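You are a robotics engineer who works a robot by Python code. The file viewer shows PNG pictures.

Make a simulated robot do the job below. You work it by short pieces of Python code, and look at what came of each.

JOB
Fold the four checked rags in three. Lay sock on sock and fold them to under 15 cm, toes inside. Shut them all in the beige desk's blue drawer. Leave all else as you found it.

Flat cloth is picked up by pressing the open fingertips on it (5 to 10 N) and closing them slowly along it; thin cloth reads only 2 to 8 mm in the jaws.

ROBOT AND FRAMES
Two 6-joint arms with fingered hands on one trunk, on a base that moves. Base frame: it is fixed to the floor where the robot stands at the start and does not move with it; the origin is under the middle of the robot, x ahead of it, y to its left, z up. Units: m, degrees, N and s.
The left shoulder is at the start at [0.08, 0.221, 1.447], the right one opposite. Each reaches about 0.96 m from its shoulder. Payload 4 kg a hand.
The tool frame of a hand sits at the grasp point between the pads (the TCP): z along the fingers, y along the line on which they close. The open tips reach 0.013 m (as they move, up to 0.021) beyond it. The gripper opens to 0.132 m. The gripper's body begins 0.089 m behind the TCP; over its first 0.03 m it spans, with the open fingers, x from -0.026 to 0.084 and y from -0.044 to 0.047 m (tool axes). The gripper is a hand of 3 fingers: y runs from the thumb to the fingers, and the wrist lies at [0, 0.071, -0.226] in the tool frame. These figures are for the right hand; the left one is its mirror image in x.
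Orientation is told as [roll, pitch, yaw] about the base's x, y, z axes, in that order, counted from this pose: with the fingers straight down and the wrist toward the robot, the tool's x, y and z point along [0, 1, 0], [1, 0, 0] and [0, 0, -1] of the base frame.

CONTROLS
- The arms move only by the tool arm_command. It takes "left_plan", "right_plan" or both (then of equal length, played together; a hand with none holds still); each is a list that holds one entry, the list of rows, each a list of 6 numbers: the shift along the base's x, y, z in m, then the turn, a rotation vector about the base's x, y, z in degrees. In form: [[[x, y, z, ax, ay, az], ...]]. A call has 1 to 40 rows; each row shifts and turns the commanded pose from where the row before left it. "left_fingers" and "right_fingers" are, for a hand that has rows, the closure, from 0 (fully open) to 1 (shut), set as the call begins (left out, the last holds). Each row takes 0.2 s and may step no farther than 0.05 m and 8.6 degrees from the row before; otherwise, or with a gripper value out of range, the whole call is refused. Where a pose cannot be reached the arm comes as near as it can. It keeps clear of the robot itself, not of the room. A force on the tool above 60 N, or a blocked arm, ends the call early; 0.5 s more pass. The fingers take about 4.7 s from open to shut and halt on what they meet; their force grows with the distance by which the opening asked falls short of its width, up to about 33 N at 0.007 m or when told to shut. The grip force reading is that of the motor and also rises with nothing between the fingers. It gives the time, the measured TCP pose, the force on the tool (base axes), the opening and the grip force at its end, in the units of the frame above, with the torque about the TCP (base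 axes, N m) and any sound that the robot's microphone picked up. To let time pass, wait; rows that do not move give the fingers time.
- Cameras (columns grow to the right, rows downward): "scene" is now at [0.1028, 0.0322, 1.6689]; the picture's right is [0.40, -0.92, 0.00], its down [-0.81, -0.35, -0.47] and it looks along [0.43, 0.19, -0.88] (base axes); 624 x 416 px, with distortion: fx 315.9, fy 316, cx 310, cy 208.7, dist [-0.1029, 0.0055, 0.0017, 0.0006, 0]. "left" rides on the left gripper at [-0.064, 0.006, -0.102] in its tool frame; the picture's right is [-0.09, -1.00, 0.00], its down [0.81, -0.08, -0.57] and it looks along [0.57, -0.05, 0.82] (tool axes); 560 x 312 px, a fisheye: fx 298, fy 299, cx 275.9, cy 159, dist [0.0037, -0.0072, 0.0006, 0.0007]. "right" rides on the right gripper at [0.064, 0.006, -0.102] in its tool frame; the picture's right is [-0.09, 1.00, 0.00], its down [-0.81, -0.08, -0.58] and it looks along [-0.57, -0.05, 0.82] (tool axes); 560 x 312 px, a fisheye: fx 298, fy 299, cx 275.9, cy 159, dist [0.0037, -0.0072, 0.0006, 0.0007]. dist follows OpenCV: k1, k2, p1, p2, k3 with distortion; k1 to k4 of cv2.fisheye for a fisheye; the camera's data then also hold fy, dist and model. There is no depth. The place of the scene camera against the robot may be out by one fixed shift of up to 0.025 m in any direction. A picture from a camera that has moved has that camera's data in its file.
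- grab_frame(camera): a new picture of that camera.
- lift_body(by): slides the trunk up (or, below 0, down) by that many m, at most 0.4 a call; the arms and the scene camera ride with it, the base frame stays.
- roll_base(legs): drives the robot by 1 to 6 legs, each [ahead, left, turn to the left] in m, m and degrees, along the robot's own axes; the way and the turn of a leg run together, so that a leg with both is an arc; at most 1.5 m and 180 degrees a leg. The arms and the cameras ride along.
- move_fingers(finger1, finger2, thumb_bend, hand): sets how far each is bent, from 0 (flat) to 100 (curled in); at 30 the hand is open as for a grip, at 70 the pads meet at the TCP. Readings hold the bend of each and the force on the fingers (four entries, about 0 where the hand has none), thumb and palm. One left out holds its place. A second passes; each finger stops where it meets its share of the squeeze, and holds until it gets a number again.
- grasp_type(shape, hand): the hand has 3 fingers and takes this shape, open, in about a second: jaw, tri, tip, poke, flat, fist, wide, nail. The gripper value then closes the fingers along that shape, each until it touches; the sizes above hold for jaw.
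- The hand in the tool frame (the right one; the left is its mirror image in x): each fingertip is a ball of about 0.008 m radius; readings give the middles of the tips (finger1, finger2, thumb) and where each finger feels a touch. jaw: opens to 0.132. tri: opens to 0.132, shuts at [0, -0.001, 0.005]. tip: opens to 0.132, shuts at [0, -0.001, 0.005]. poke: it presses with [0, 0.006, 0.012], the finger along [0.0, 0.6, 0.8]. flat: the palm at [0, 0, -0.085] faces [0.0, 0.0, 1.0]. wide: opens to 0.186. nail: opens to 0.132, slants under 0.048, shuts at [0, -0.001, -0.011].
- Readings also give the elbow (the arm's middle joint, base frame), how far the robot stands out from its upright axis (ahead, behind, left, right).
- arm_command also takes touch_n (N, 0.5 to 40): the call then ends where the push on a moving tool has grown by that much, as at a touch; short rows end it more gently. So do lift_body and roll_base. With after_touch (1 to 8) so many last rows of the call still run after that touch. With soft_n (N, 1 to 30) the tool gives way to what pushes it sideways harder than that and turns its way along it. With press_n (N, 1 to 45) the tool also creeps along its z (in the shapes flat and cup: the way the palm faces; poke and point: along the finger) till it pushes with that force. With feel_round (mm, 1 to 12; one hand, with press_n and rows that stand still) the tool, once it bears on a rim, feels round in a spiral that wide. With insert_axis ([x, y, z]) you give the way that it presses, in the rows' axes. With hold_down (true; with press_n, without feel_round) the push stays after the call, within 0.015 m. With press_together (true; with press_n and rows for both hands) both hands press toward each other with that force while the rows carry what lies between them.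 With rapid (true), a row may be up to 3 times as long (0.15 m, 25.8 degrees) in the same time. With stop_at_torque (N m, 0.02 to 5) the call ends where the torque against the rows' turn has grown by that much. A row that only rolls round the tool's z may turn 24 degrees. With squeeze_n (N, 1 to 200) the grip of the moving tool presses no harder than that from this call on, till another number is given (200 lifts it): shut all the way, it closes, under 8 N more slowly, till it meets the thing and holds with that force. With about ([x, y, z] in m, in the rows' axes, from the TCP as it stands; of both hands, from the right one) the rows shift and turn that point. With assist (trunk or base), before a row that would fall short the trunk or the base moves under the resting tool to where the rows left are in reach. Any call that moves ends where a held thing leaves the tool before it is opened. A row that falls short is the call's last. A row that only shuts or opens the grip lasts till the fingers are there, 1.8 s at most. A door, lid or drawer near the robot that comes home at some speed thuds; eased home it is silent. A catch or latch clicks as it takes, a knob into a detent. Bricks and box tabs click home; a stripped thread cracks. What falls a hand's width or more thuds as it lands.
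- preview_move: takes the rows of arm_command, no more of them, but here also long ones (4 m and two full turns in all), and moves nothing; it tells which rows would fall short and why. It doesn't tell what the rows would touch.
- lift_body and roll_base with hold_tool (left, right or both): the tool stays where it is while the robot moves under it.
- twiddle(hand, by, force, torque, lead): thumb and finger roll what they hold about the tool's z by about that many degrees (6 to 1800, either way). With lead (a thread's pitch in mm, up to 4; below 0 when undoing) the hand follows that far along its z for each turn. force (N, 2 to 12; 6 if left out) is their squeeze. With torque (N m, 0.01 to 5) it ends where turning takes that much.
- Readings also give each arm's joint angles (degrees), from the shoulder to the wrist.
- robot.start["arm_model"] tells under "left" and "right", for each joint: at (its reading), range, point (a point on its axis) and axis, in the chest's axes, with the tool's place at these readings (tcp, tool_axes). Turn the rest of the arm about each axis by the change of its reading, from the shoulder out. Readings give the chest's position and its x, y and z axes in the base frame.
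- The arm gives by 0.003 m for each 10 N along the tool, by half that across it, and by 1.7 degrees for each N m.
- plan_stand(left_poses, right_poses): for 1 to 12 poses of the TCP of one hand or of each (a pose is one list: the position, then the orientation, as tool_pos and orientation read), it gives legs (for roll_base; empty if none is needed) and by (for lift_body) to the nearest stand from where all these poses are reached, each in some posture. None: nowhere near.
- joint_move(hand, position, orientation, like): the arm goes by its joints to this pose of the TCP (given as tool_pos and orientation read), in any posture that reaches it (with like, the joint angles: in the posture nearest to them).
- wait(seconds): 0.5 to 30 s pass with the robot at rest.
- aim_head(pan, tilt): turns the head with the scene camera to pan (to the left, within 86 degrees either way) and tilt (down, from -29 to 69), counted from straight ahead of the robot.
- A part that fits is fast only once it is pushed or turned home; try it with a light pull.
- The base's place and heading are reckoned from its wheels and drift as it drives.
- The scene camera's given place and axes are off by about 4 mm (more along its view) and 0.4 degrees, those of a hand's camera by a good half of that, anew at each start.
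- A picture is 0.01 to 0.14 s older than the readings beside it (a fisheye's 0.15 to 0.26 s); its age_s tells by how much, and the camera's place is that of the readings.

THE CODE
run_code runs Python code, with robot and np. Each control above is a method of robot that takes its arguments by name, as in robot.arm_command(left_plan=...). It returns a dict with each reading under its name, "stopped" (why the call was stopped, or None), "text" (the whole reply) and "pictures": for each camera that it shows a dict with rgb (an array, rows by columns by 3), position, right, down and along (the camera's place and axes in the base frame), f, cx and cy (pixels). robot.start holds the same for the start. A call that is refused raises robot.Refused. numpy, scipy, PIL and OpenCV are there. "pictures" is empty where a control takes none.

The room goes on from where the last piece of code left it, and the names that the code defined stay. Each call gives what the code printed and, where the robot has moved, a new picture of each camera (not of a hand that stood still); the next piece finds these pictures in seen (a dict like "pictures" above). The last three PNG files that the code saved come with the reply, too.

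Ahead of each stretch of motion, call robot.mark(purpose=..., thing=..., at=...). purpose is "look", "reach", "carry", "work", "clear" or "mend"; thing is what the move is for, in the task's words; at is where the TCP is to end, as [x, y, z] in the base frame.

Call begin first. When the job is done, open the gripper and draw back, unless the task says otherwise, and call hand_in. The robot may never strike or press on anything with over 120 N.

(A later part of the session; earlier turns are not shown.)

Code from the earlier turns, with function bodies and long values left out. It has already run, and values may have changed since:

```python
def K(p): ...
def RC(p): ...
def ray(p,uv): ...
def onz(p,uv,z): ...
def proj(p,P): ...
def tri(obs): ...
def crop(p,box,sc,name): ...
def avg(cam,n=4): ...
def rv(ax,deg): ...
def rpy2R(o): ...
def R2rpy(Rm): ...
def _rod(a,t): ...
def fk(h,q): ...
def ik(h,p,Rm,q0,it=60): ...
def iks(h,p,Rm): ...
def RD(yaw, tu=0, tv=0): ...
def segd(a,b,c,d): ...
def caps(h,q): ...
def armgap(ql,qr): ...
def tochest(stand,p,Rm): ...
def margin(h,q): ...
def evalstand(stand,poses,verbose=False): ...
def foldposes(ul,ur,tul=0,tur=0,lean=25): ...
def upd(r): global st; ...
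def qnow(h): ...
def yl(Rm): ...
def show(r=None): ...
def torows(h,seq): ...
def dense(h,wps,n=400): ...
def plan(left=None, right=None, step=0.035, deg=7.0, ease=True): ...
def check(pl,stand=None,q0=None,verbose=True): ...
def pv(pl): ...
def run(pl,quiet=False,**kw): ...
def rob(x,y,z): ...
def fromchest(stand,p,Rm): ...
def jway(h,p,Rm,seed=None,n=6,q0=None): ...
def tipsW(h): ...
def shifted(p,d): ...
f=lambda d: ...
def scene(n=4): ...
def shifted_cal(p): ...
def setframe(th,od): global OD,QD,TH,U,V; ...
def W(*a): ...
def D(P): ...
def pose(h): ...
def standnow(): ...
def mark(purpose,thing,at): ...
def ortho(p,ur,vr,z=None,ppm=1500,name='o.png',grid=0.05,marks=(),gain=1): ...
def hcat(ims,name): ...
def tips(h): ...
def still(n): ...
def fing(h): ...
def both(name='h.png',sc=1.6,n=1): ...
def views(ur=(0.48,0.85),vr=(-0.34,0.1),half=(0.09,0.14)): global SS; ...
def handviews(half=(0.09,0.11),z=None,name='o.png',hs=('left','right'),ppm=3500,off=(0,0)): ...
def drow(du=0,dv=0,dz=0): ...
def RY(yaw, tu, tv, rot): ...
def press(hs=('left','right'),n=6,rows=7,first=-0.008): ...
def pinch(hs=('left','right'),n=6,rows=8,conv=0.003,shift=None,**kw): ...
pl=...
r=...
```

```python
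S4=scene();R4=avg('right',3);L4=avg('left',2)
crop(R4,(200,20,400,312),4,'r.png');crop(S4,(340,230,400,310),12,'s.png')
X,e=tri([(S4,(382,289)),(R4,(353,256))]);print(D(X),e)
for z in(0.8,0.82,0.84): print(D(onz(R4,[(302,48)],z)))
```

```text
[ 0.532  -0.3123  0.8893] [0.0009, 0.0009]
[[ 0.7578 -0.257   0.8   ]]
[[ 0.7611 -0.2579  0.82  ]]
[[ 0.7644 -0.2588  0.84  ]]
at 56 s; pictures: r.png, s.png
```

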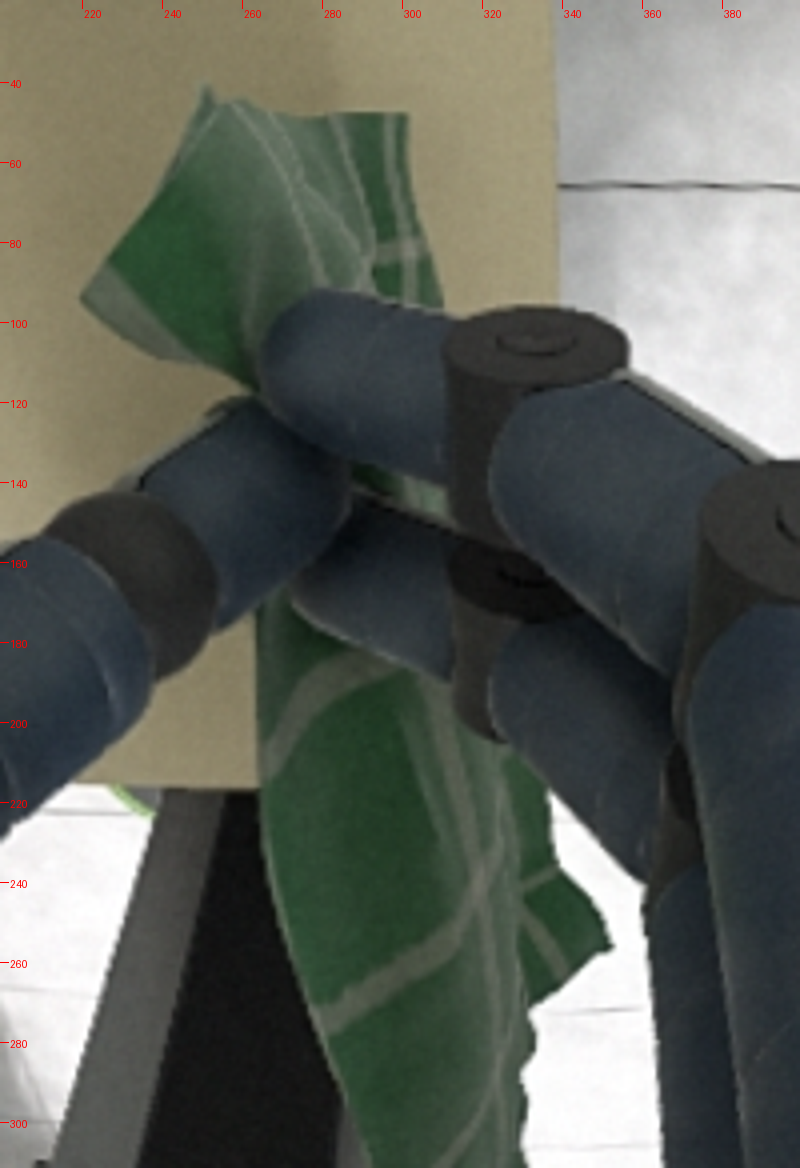

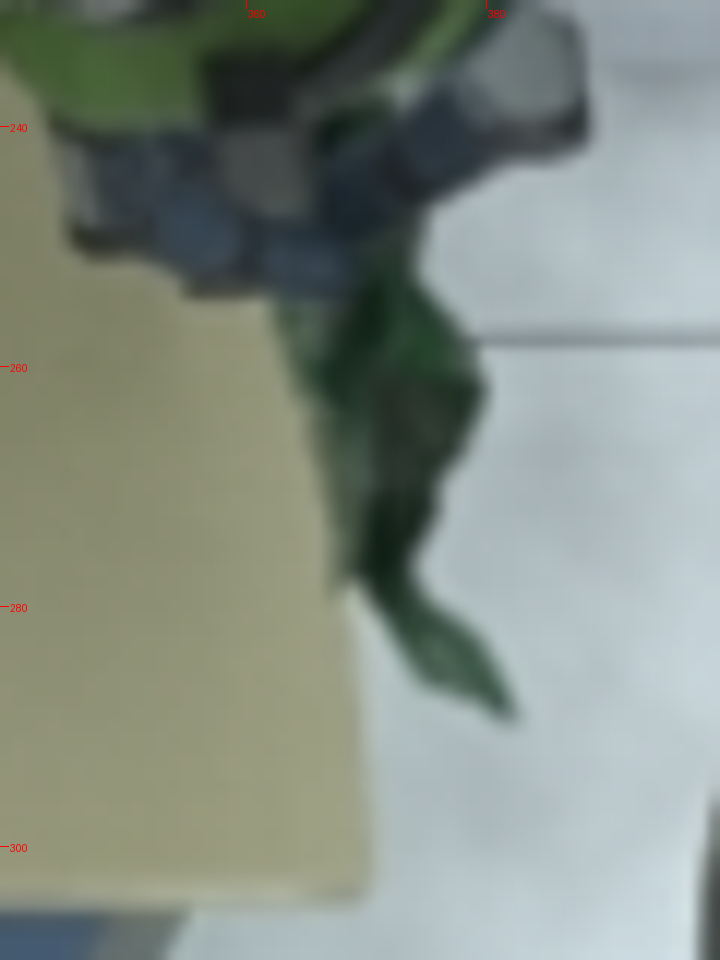

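```python
pl=plan(left=[((0.597,-0.266,1.005),RD(90,0,15)),((0.598,-0.235,0.965),RD(90,0,12)),((0.598,-0.18,0.908),RD(90,0,6))],right=[((0.759,-0.266,1.005),RD(-90,-5,-6)),((0.760,-0.235,0.965),RD(-90,-3,-4)),((0.760,-0.18,0.908),RD(-90,0,-2))],step=0.014,deg=4)
q,e,g=check(pl);r=pv(pl)
if 'every row' in r['text']:
    mark('mend','green rag, lay the bottom third',(0.598,-0.18,0.908));r=run(pl);both();views(half=(0.11,0.14))
```

```text
rows 13 {'left': {'margin': 32, 'err': 0.0002, 'jump': 2, 'q': [-30.0, -2.0, 107.0, 39.0, -81.0, 122.0]}, 'right': {'margin': 7, 'err': 0.0001, 'jump': 2, 'q': [-10.0, 16.0, 85.0, 41.0, -92.0, 105.0]}} gap 0.028 max u 0.846
every row is in reach
left fingertips at the last pose, as now bent (base frame): [[0.63, 0.059, 0.904], [0.609, 0.049, 0.904], [0.623, 0.047, 0.907]]
right fingertips at the last pose, as now bent (base frame): [[0.784, 0.113, 0.903], [0.762, 0.104, 0.903], [0.77, 0.116, 0.904]]
l [ 0.5976 -0.1795  0.9081] [90.3 -0.3  5.9] F [ 0.8 -0.3  0.4] w 0.0 g 33.2 q [-30.  -2. 108.  39. -80. 122.]
r [ 0.7601 -0.1793  0.9076] [-90.   -0.1  -2. ] F [-0.3 -0.4  0.5] w 0.0 g 33.1 q [-10.  16.  86.  41. -92. 105.]
at 59 s; pictures: scene, right, left, h.png, s.png, o.png
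```

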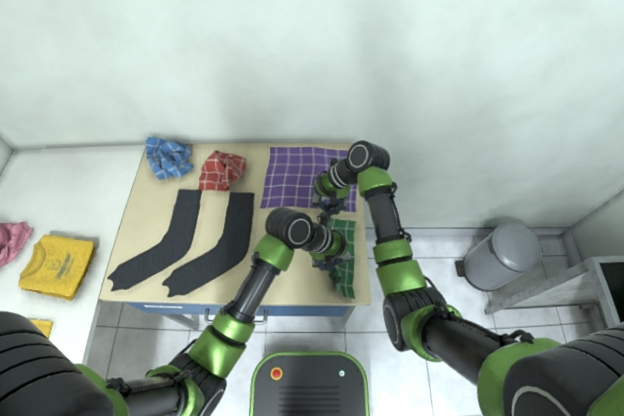

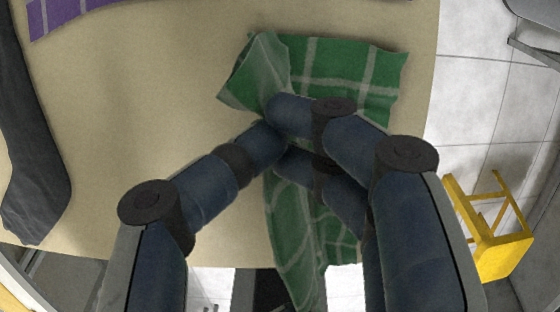

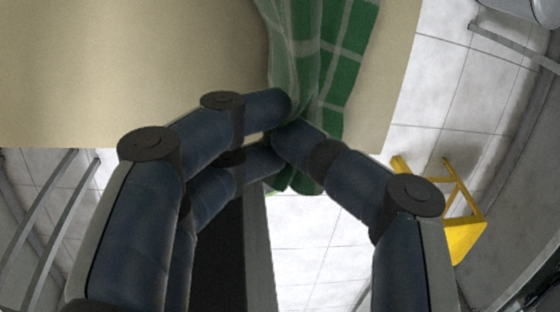

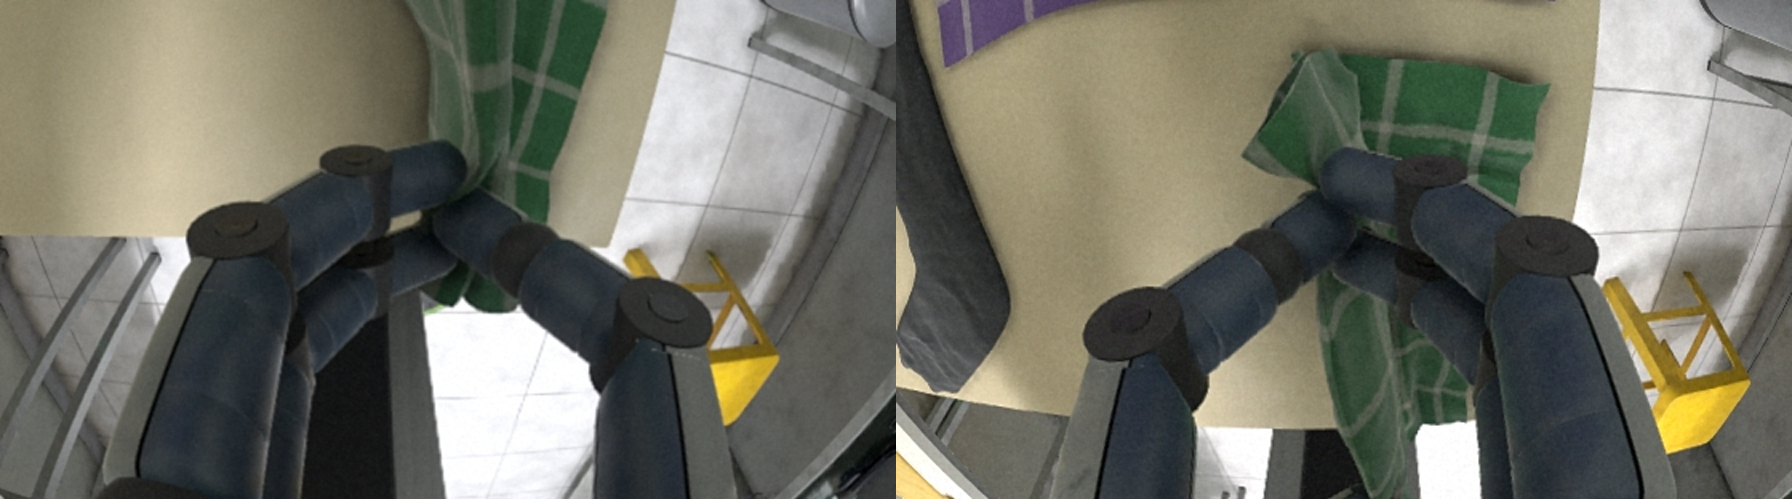

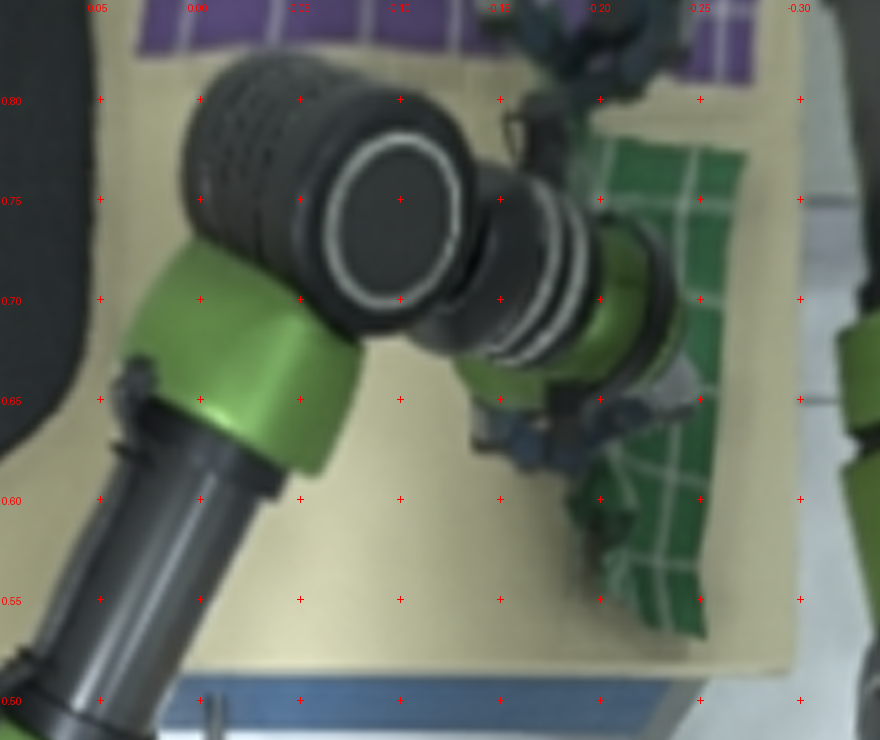

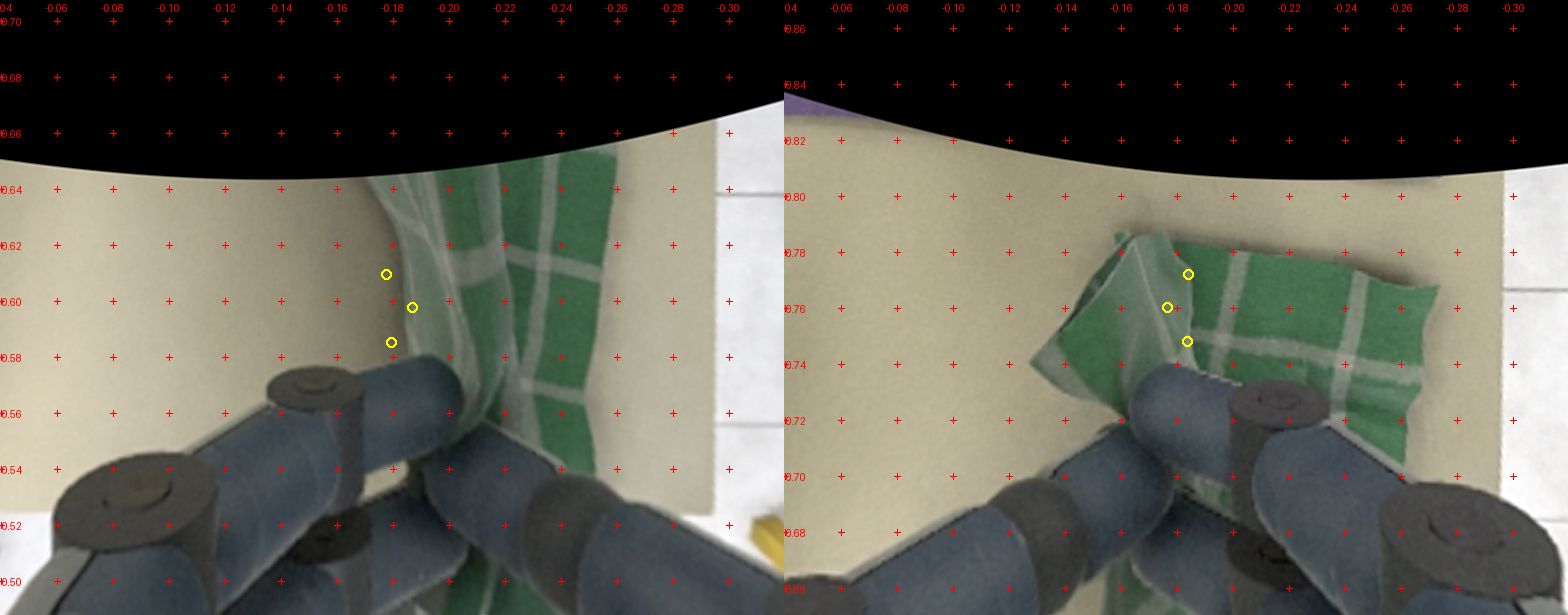

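```python
S4=scene(6);crop(S4,(315,245,370,305),16,'s.png');crop(avg('right',4),(220,150,400,312),6,'r.png');crop(avg('left',4),(220,0,400,210),5,'l.png')
```

```text
at 59 s; pictures: s.png, r.png, l.png
```

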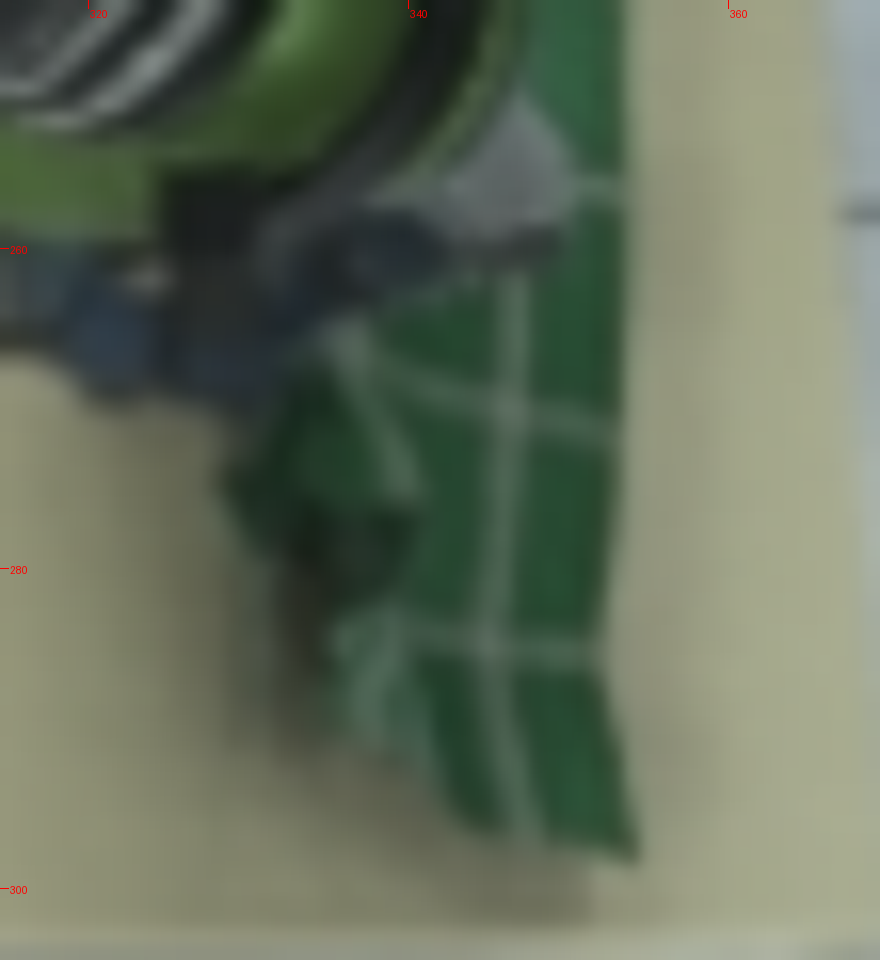

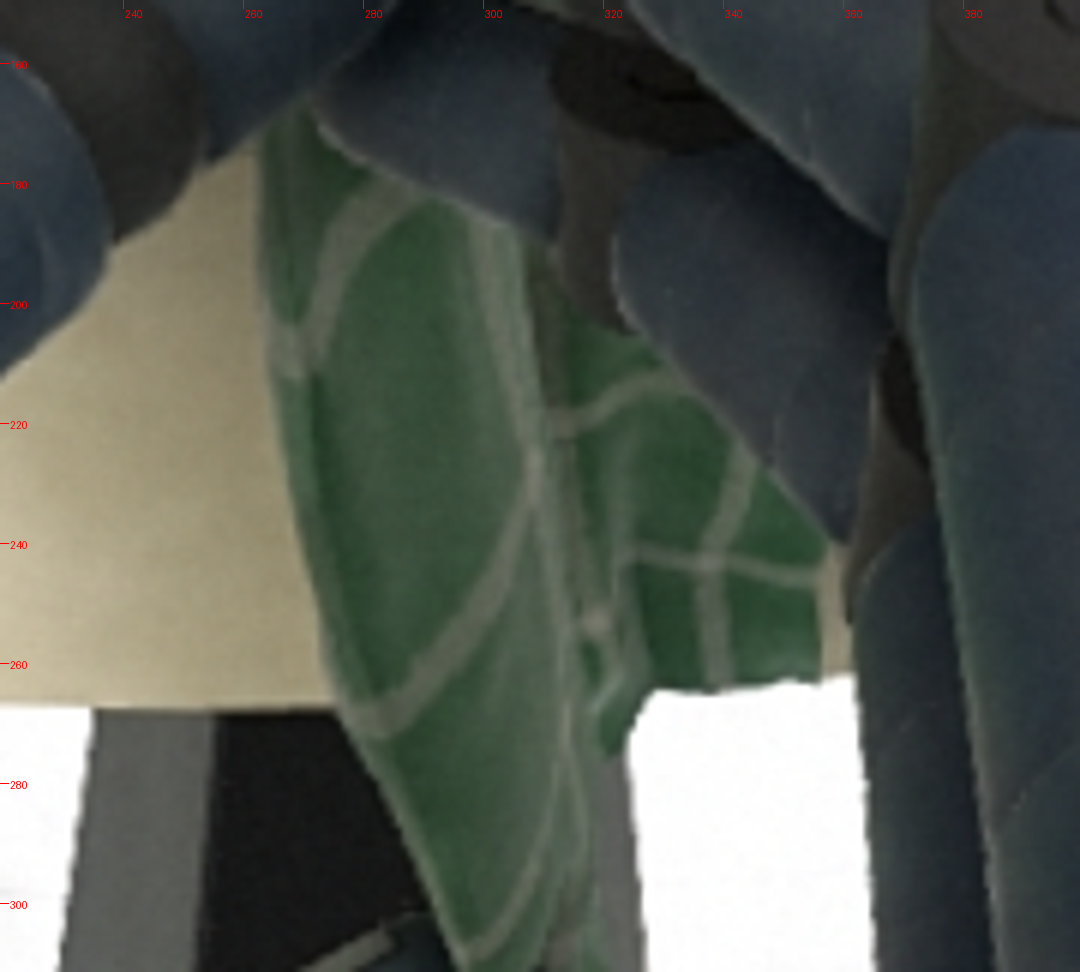

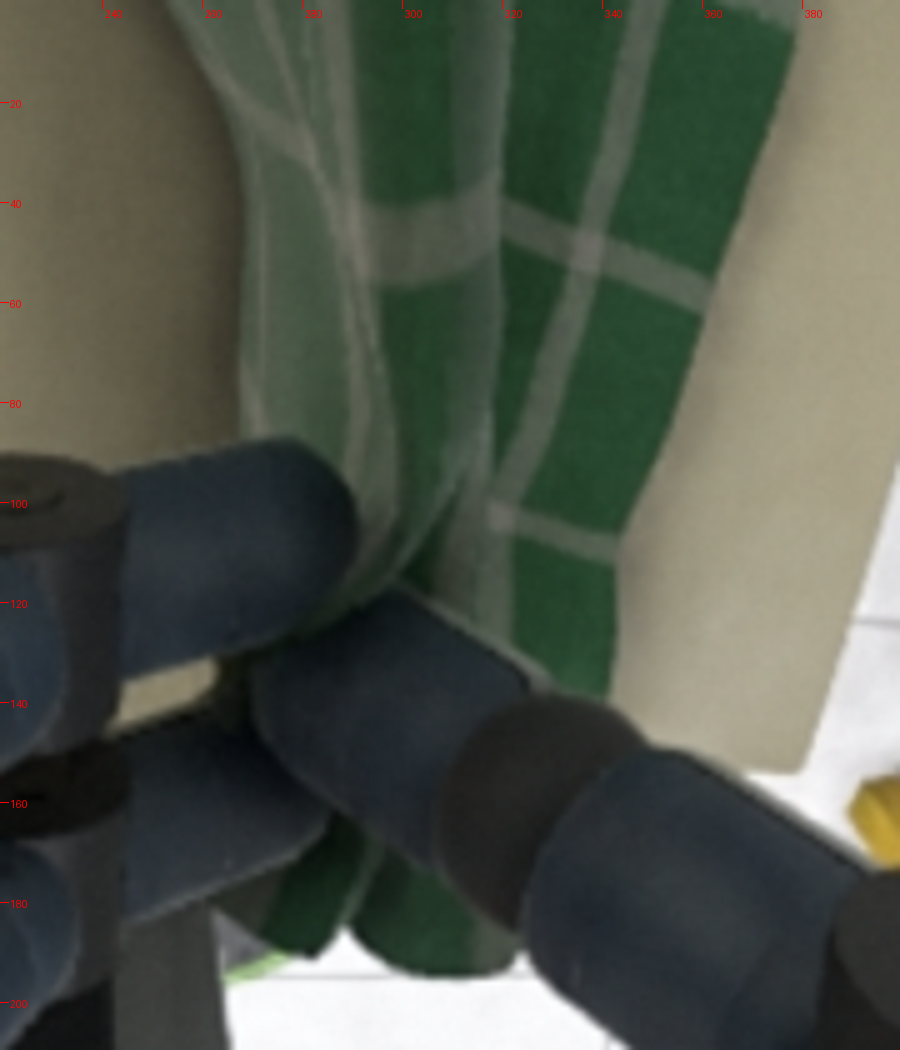

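```python
pl=plan(left=[((0.590,-0.163,0.888),RD(90,0,4)),((0.586,-0.185,0.885),RD(90,0,0)),((0.582,-0.22,0.86),RD(90,0,-3)),((0.580,-0.242,0.826),RD(90,0,-6))],
        right=[((0.752,-0.165,0.894),RD(-90,0,-2)),((0.748,-0.19,0.891),RD(-90,0,-4)),((0.744,-0.23,0.864),RD(-90,0,-8)),((0.742,-0.256,0.826),RD(-90,0,-10))],step=0.013,deg=4)
q,e,g=check(pl);r=pv(pl)
if 'every row' in r['text']:
    mark('mend','green rag, fold in three',(0.58,-0.242,0.826));r=run(pl);both();views(half=(0.11,0.14))
```

```text
rows 13 {'left': {'margin': 35, 'err': 0.0002, 'jump': 3, 'q': [-44.0, 5.0, 88.0, 25.0, -70.0, 130.0]}, 'right': {'margin': 23, 'err': 0.0001, 'jump': 2, 'q': [2.0, 13.0, 74.0, 50.0, -90.0, 86.0]}} gap 0.035 max u 0.845
every row is in reach
left fingertips at the last pose, as now bent (base frame): [[0.636, -0.005, 0.822], [0.614, -0.014, 0.822], [0.629, -0.018, 0.823]]
right fingertips at the last pose, as now bent (base frame): [[0.795, 0.035, 0.82], [0.772, 0.027, 0.82], [0.781, 0.038, 0.823]]
l [ 0.5804 -0.2425  0.8265] [90.   0.2 -6. ] F [ 0.3 -0.   1.5] w 0.0 g 32.6 q [-44.   6.  88.  25. -70. 131.]
r [ 0.742  -0.2565  0.8258] [-90.   -0.1  -9.8] F [0.5 0.1 0.7] w 0.0 g 33.2 q [  2.  13.  75.  50. -90.  86.]
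at 62 s; pictures: scene, right, left, h.png, s.png, o.png
```

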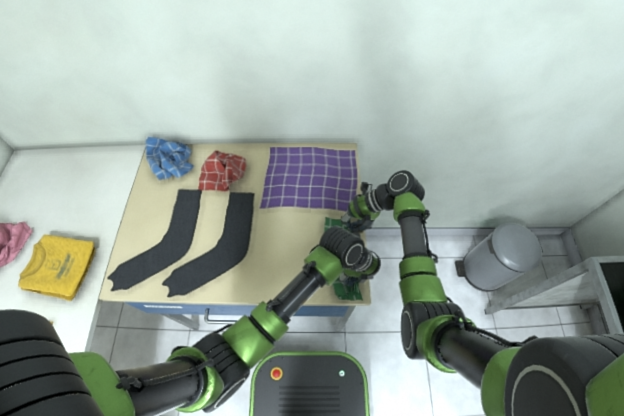

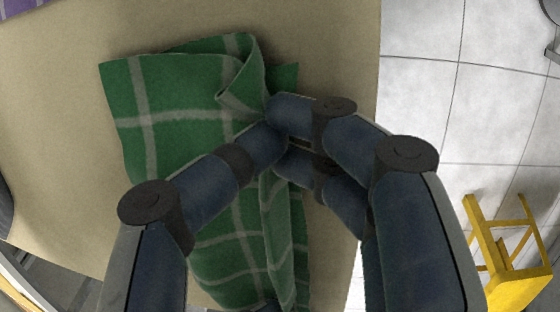

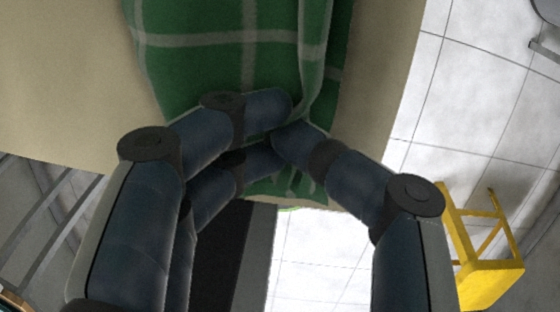

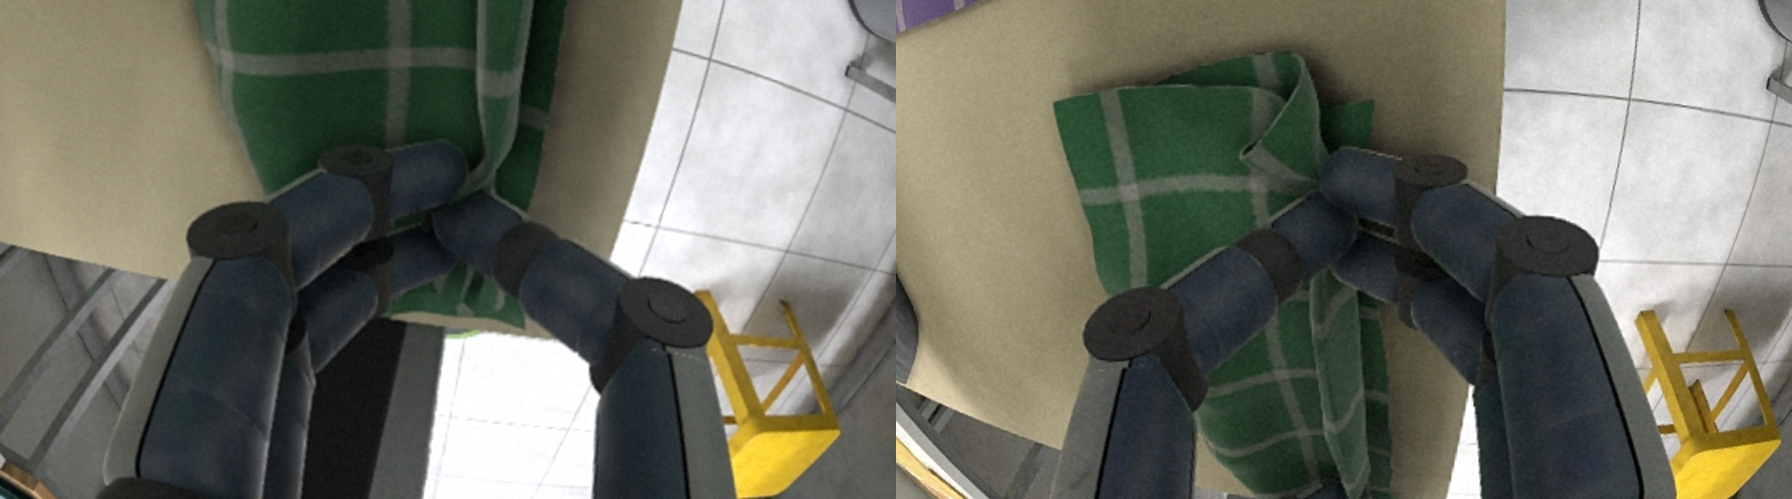

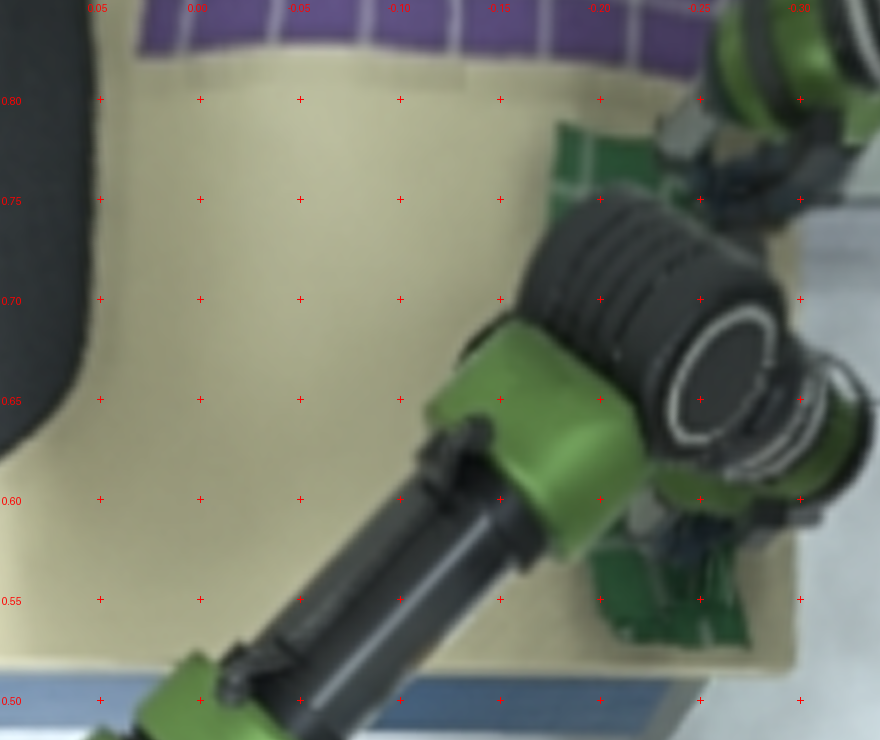

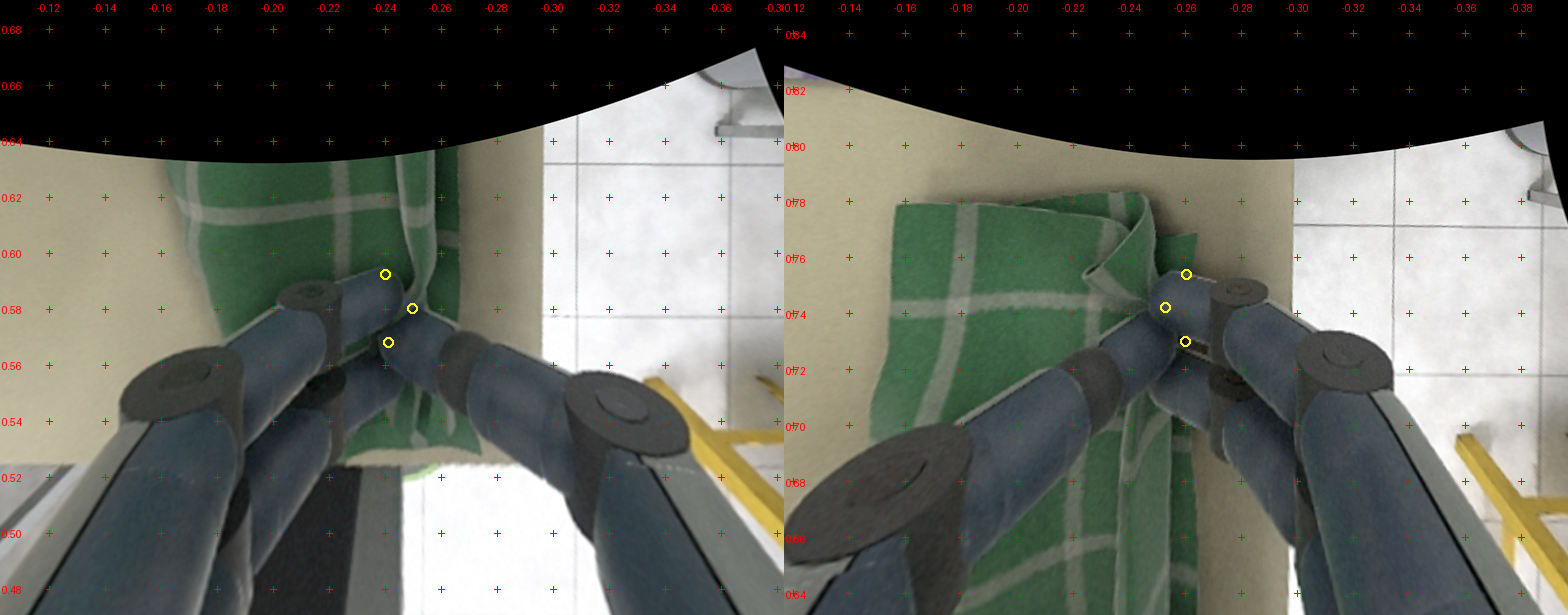

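```python
mark('clear','green rag',(0.58,-0.10,0.9))
rows=[drow(dv=-0.002)]*5+[drow(dv=-0.002,dz=0.006),drow(dz=0.012),drow(dz=0.015)]
r=upd(robot.arm_command(left_plan=[rows],right_plan=[rows],left_fingers=0.7,right_fingers=0.7));show(r);both()
views(half=(0.11,0.14))
```

```text
l [ 0.5795 -0.2542  0.8584] [89.9  0.3 -6. ] F [ 0.3 -0.1 -0.1] w 0.0405 g 0.1 q [-46.   7.  92.  24. -74. 134.]
r [ 0.7415 -0.2685  0.8586] [-90.1  -0.1  -9.8] F [ 1.1  0.1 -0.5] w 0.0399 g 0.0 q [  4.  12.  81.  50. -95.  90.]
at 64 s; pictures: scene, right, left, h.png, s.png, o.png
```

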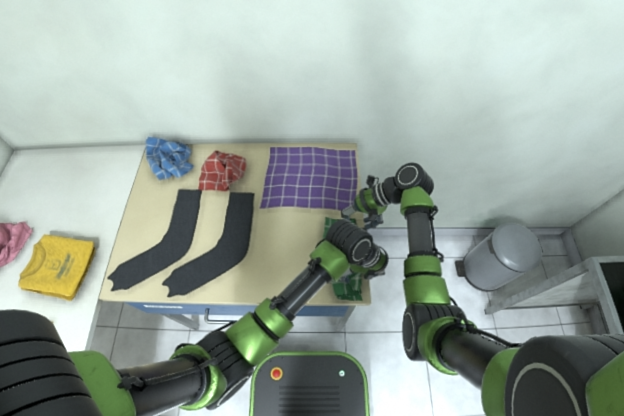

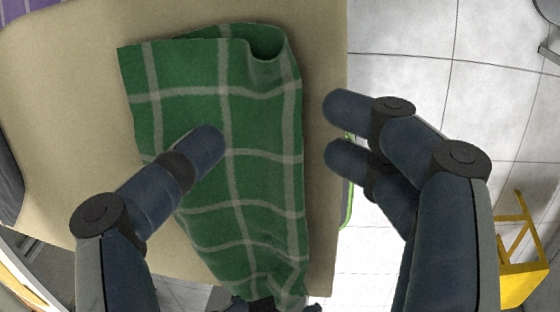

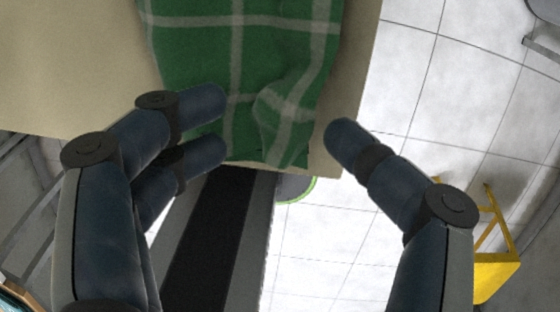

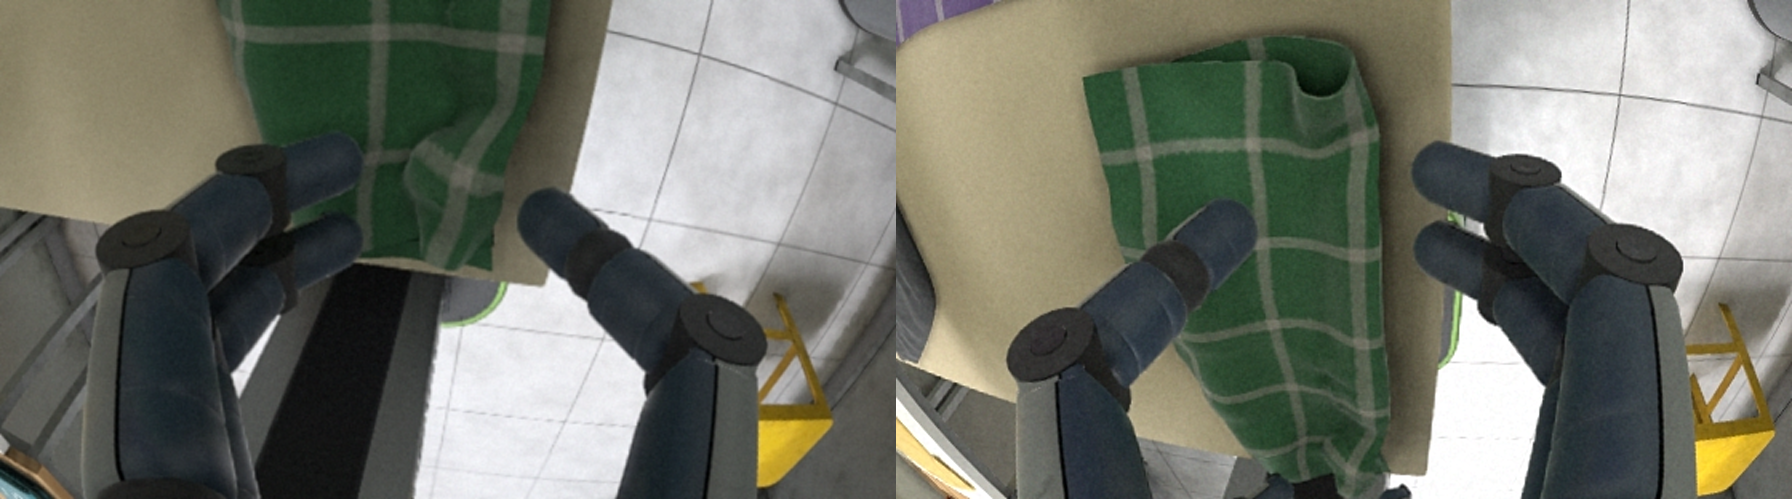

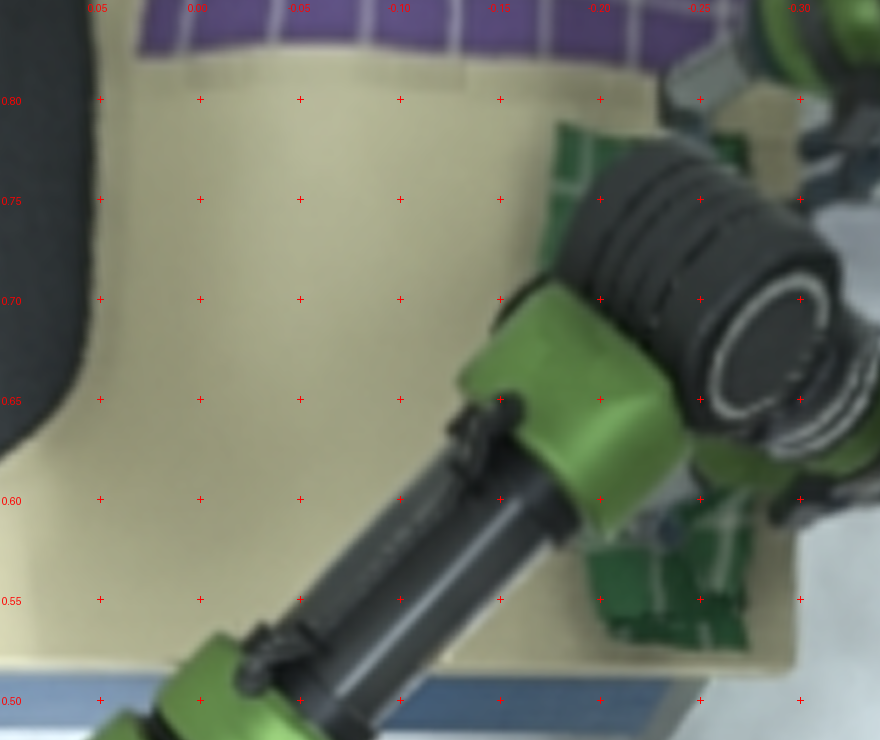

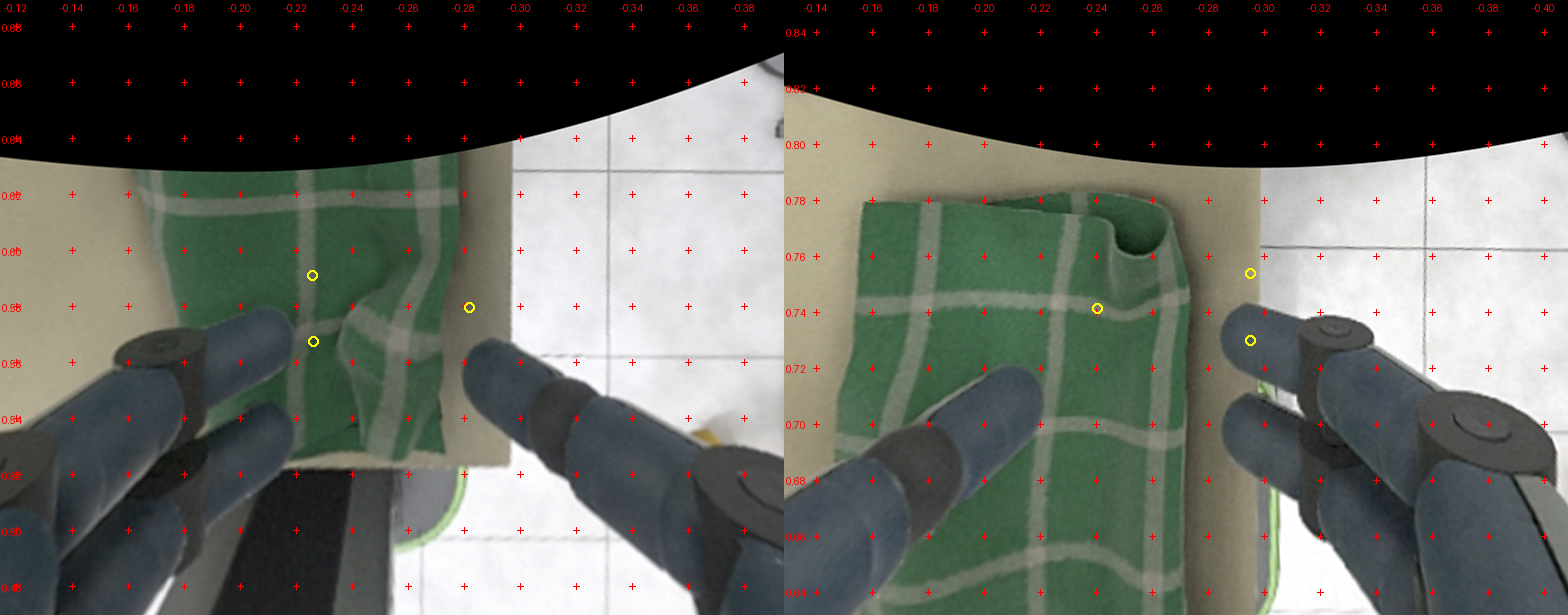

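```python
print('base',D(onz(SS,[(250,410),(371,410),(310,351)],0.25)),'leg',D(onz(SS,[(343,331)],0.0)),standnow())
def pp(ll=0):
    return [([.86,v,z],RD(90,0,tl),[1.018,v-.012,z],RD(-90,tu,tr)) for v,z,tl,tr,tu in((-.177,.86,3,0,-10),(-.177,.815,0,2,-8),(-.09,.875,8,8,-14),(0.0,.825,20,20,-18))]
for st_ in[(.4,.05,0),(.45,0.05,0),(.5,0.05,0),(.42,0.06,-6),(.46,0.07,-10),(.42,0.05,6)]:
    print(st_,[(zc,)+tuple(map(float,evalstand(st_+(zc,),pp()))) for zc in(1.40,1.447,1.5)])
```

```text
base [[ 0.2187  0.1096  0.25  ]
 [ 0.2166 -0.3697  0.25  ]
 [ 0.4442 -0.1294  0.25  ]] leg [[ 0.5619 -0.2979  0.    ]] (0.20364994132752562, -0.12427318643699807, -0.02844975858697379, 1.4472)
(0.4, 0.05, 0) [(1.4, 18.7, -0.008, 1.028), (1.447, 24.6, -0.008, 1.076), (1.5, 31.9, -0.008, 1.132)]
(0.45, 0.05, 0) [(1.4, 15.6, -0.008, 1.024), (1.447, 21.4, -0.008, 1.071), (1.5, 28.3, -0.008, 1.125)]
(0.5, 0.05, 0) [(1.4, 13.2, -0.008, 1.025), (1.447, 19.0, -0.008, 1.072), (1.5, 25.7, -0.008, 1.124)]
(0.42, 0.06, -6) [(1.4, 18.8, -0.008, 1.024), (1.447, 24.7, -0.008, 1.071), (1.5, 32.1, -0.008, 1.125)]
(0.46, 0.07, -10) [(1.4, 16.7, -0.008, 1.025), (1.447, 22.5, -0.008, 1.071), (1.5, 29.7, -0.008, 1.124)]
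(0.42, 0.05, 6) [(1.4, 15.3, -0.008, 1.029), (1.447, 21.1, -0.008, 1.077), (1.5, 28.1, -0.008, 1.133)]
at 64 s; pictures: none, as the robot has not moved
```

```python
def pp():
    return [([.858,v,z],RD(90,tul,tl),[1.02,v-.012,z],RD(-90,tu,tr)) for v,z,tl,tr,tu,tul in((-.177,.86,3,0,-8,0),(-.177,.815,0,2,-8,0),(-.09,.875,8,8,-12,-8),(0.0,.825,20,20,-14,-10))]
for st_ in[(.40,0.06,0,1.447),(.44,0.06,0,1.447)]:
    print(evalstand(st_,pp(),True))
```

```text
[-45.  25.  65.  34. -61. 125.] [ 11.  22.  69.  41. -92.  77.] 0.018
[-46.  28.  52.  34. -55. 122.] [ 10.  23.  60.  39. -85.  73.] 0.013
[-38.   9.  88.  36. -63. 119.] [ -2.  18.  79.  32. -85.  88.] 0.022
[-22.  -1.  87.  59. -61.  92.] [-18.  21.  65.  17. -70.  97.] 0.021
(np.float64(23.1), np.float64(0.013), np.float64(1.072))
[-48.  20.  72.  32. -61. 130.] [ 12.  15.  79.  41. -95.  79.] 0.012
[-49.  22.  61.  31. -56. 127.] [ 11.  16.  71.  39. -88.  74.] 0.011
[-41.   4.  94.  34. -62. 122.] [ -3.  11.  88.  32. -87.  89.] 0.022
[-25.  -7.  93.  58. -59.  93.] [-19.  15.  75.  16. -73. 100.] 0.021
(np.float64(20.2), np.float64(0.011), np.float64(1.071))
at 64 s; pictures: none, as the robot has not moved
```

```python
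mark('reach','purple rag',(0.776,-0.07,0.858))
r=upd(robot.roll_base(legs=[[0.02,0.184,0],[0.177,0,0]]));show(r);print(standnow())
r=upd(robot.aim_head(pan=0,tilt=67))
S5=scene();ortho(S5,(0.45,1.2),(-0.38,0.62),z=0.801)
```

```text
l [ 0.7762 -0.0707  0.8591] [89.8  0.2 -6. ] F [ 0.  -0.2  0. ] w 0.0405 g 0.1 q [-46.   7.  92.  24. -74. 134.]
r [ 0.938  -0.0849  0.8591] [-90.2  -0.1  -9.8] F [0.8 0.4 0.1] w 0.0399 g 0.1 q [  4.  12.  81.  50. -95.  90.]
(0.4003300592443318, 0.06050197752242373, -0.15928412989259116, 1.4472)
at 69 s; pictures: scene, right, left, o.png
```

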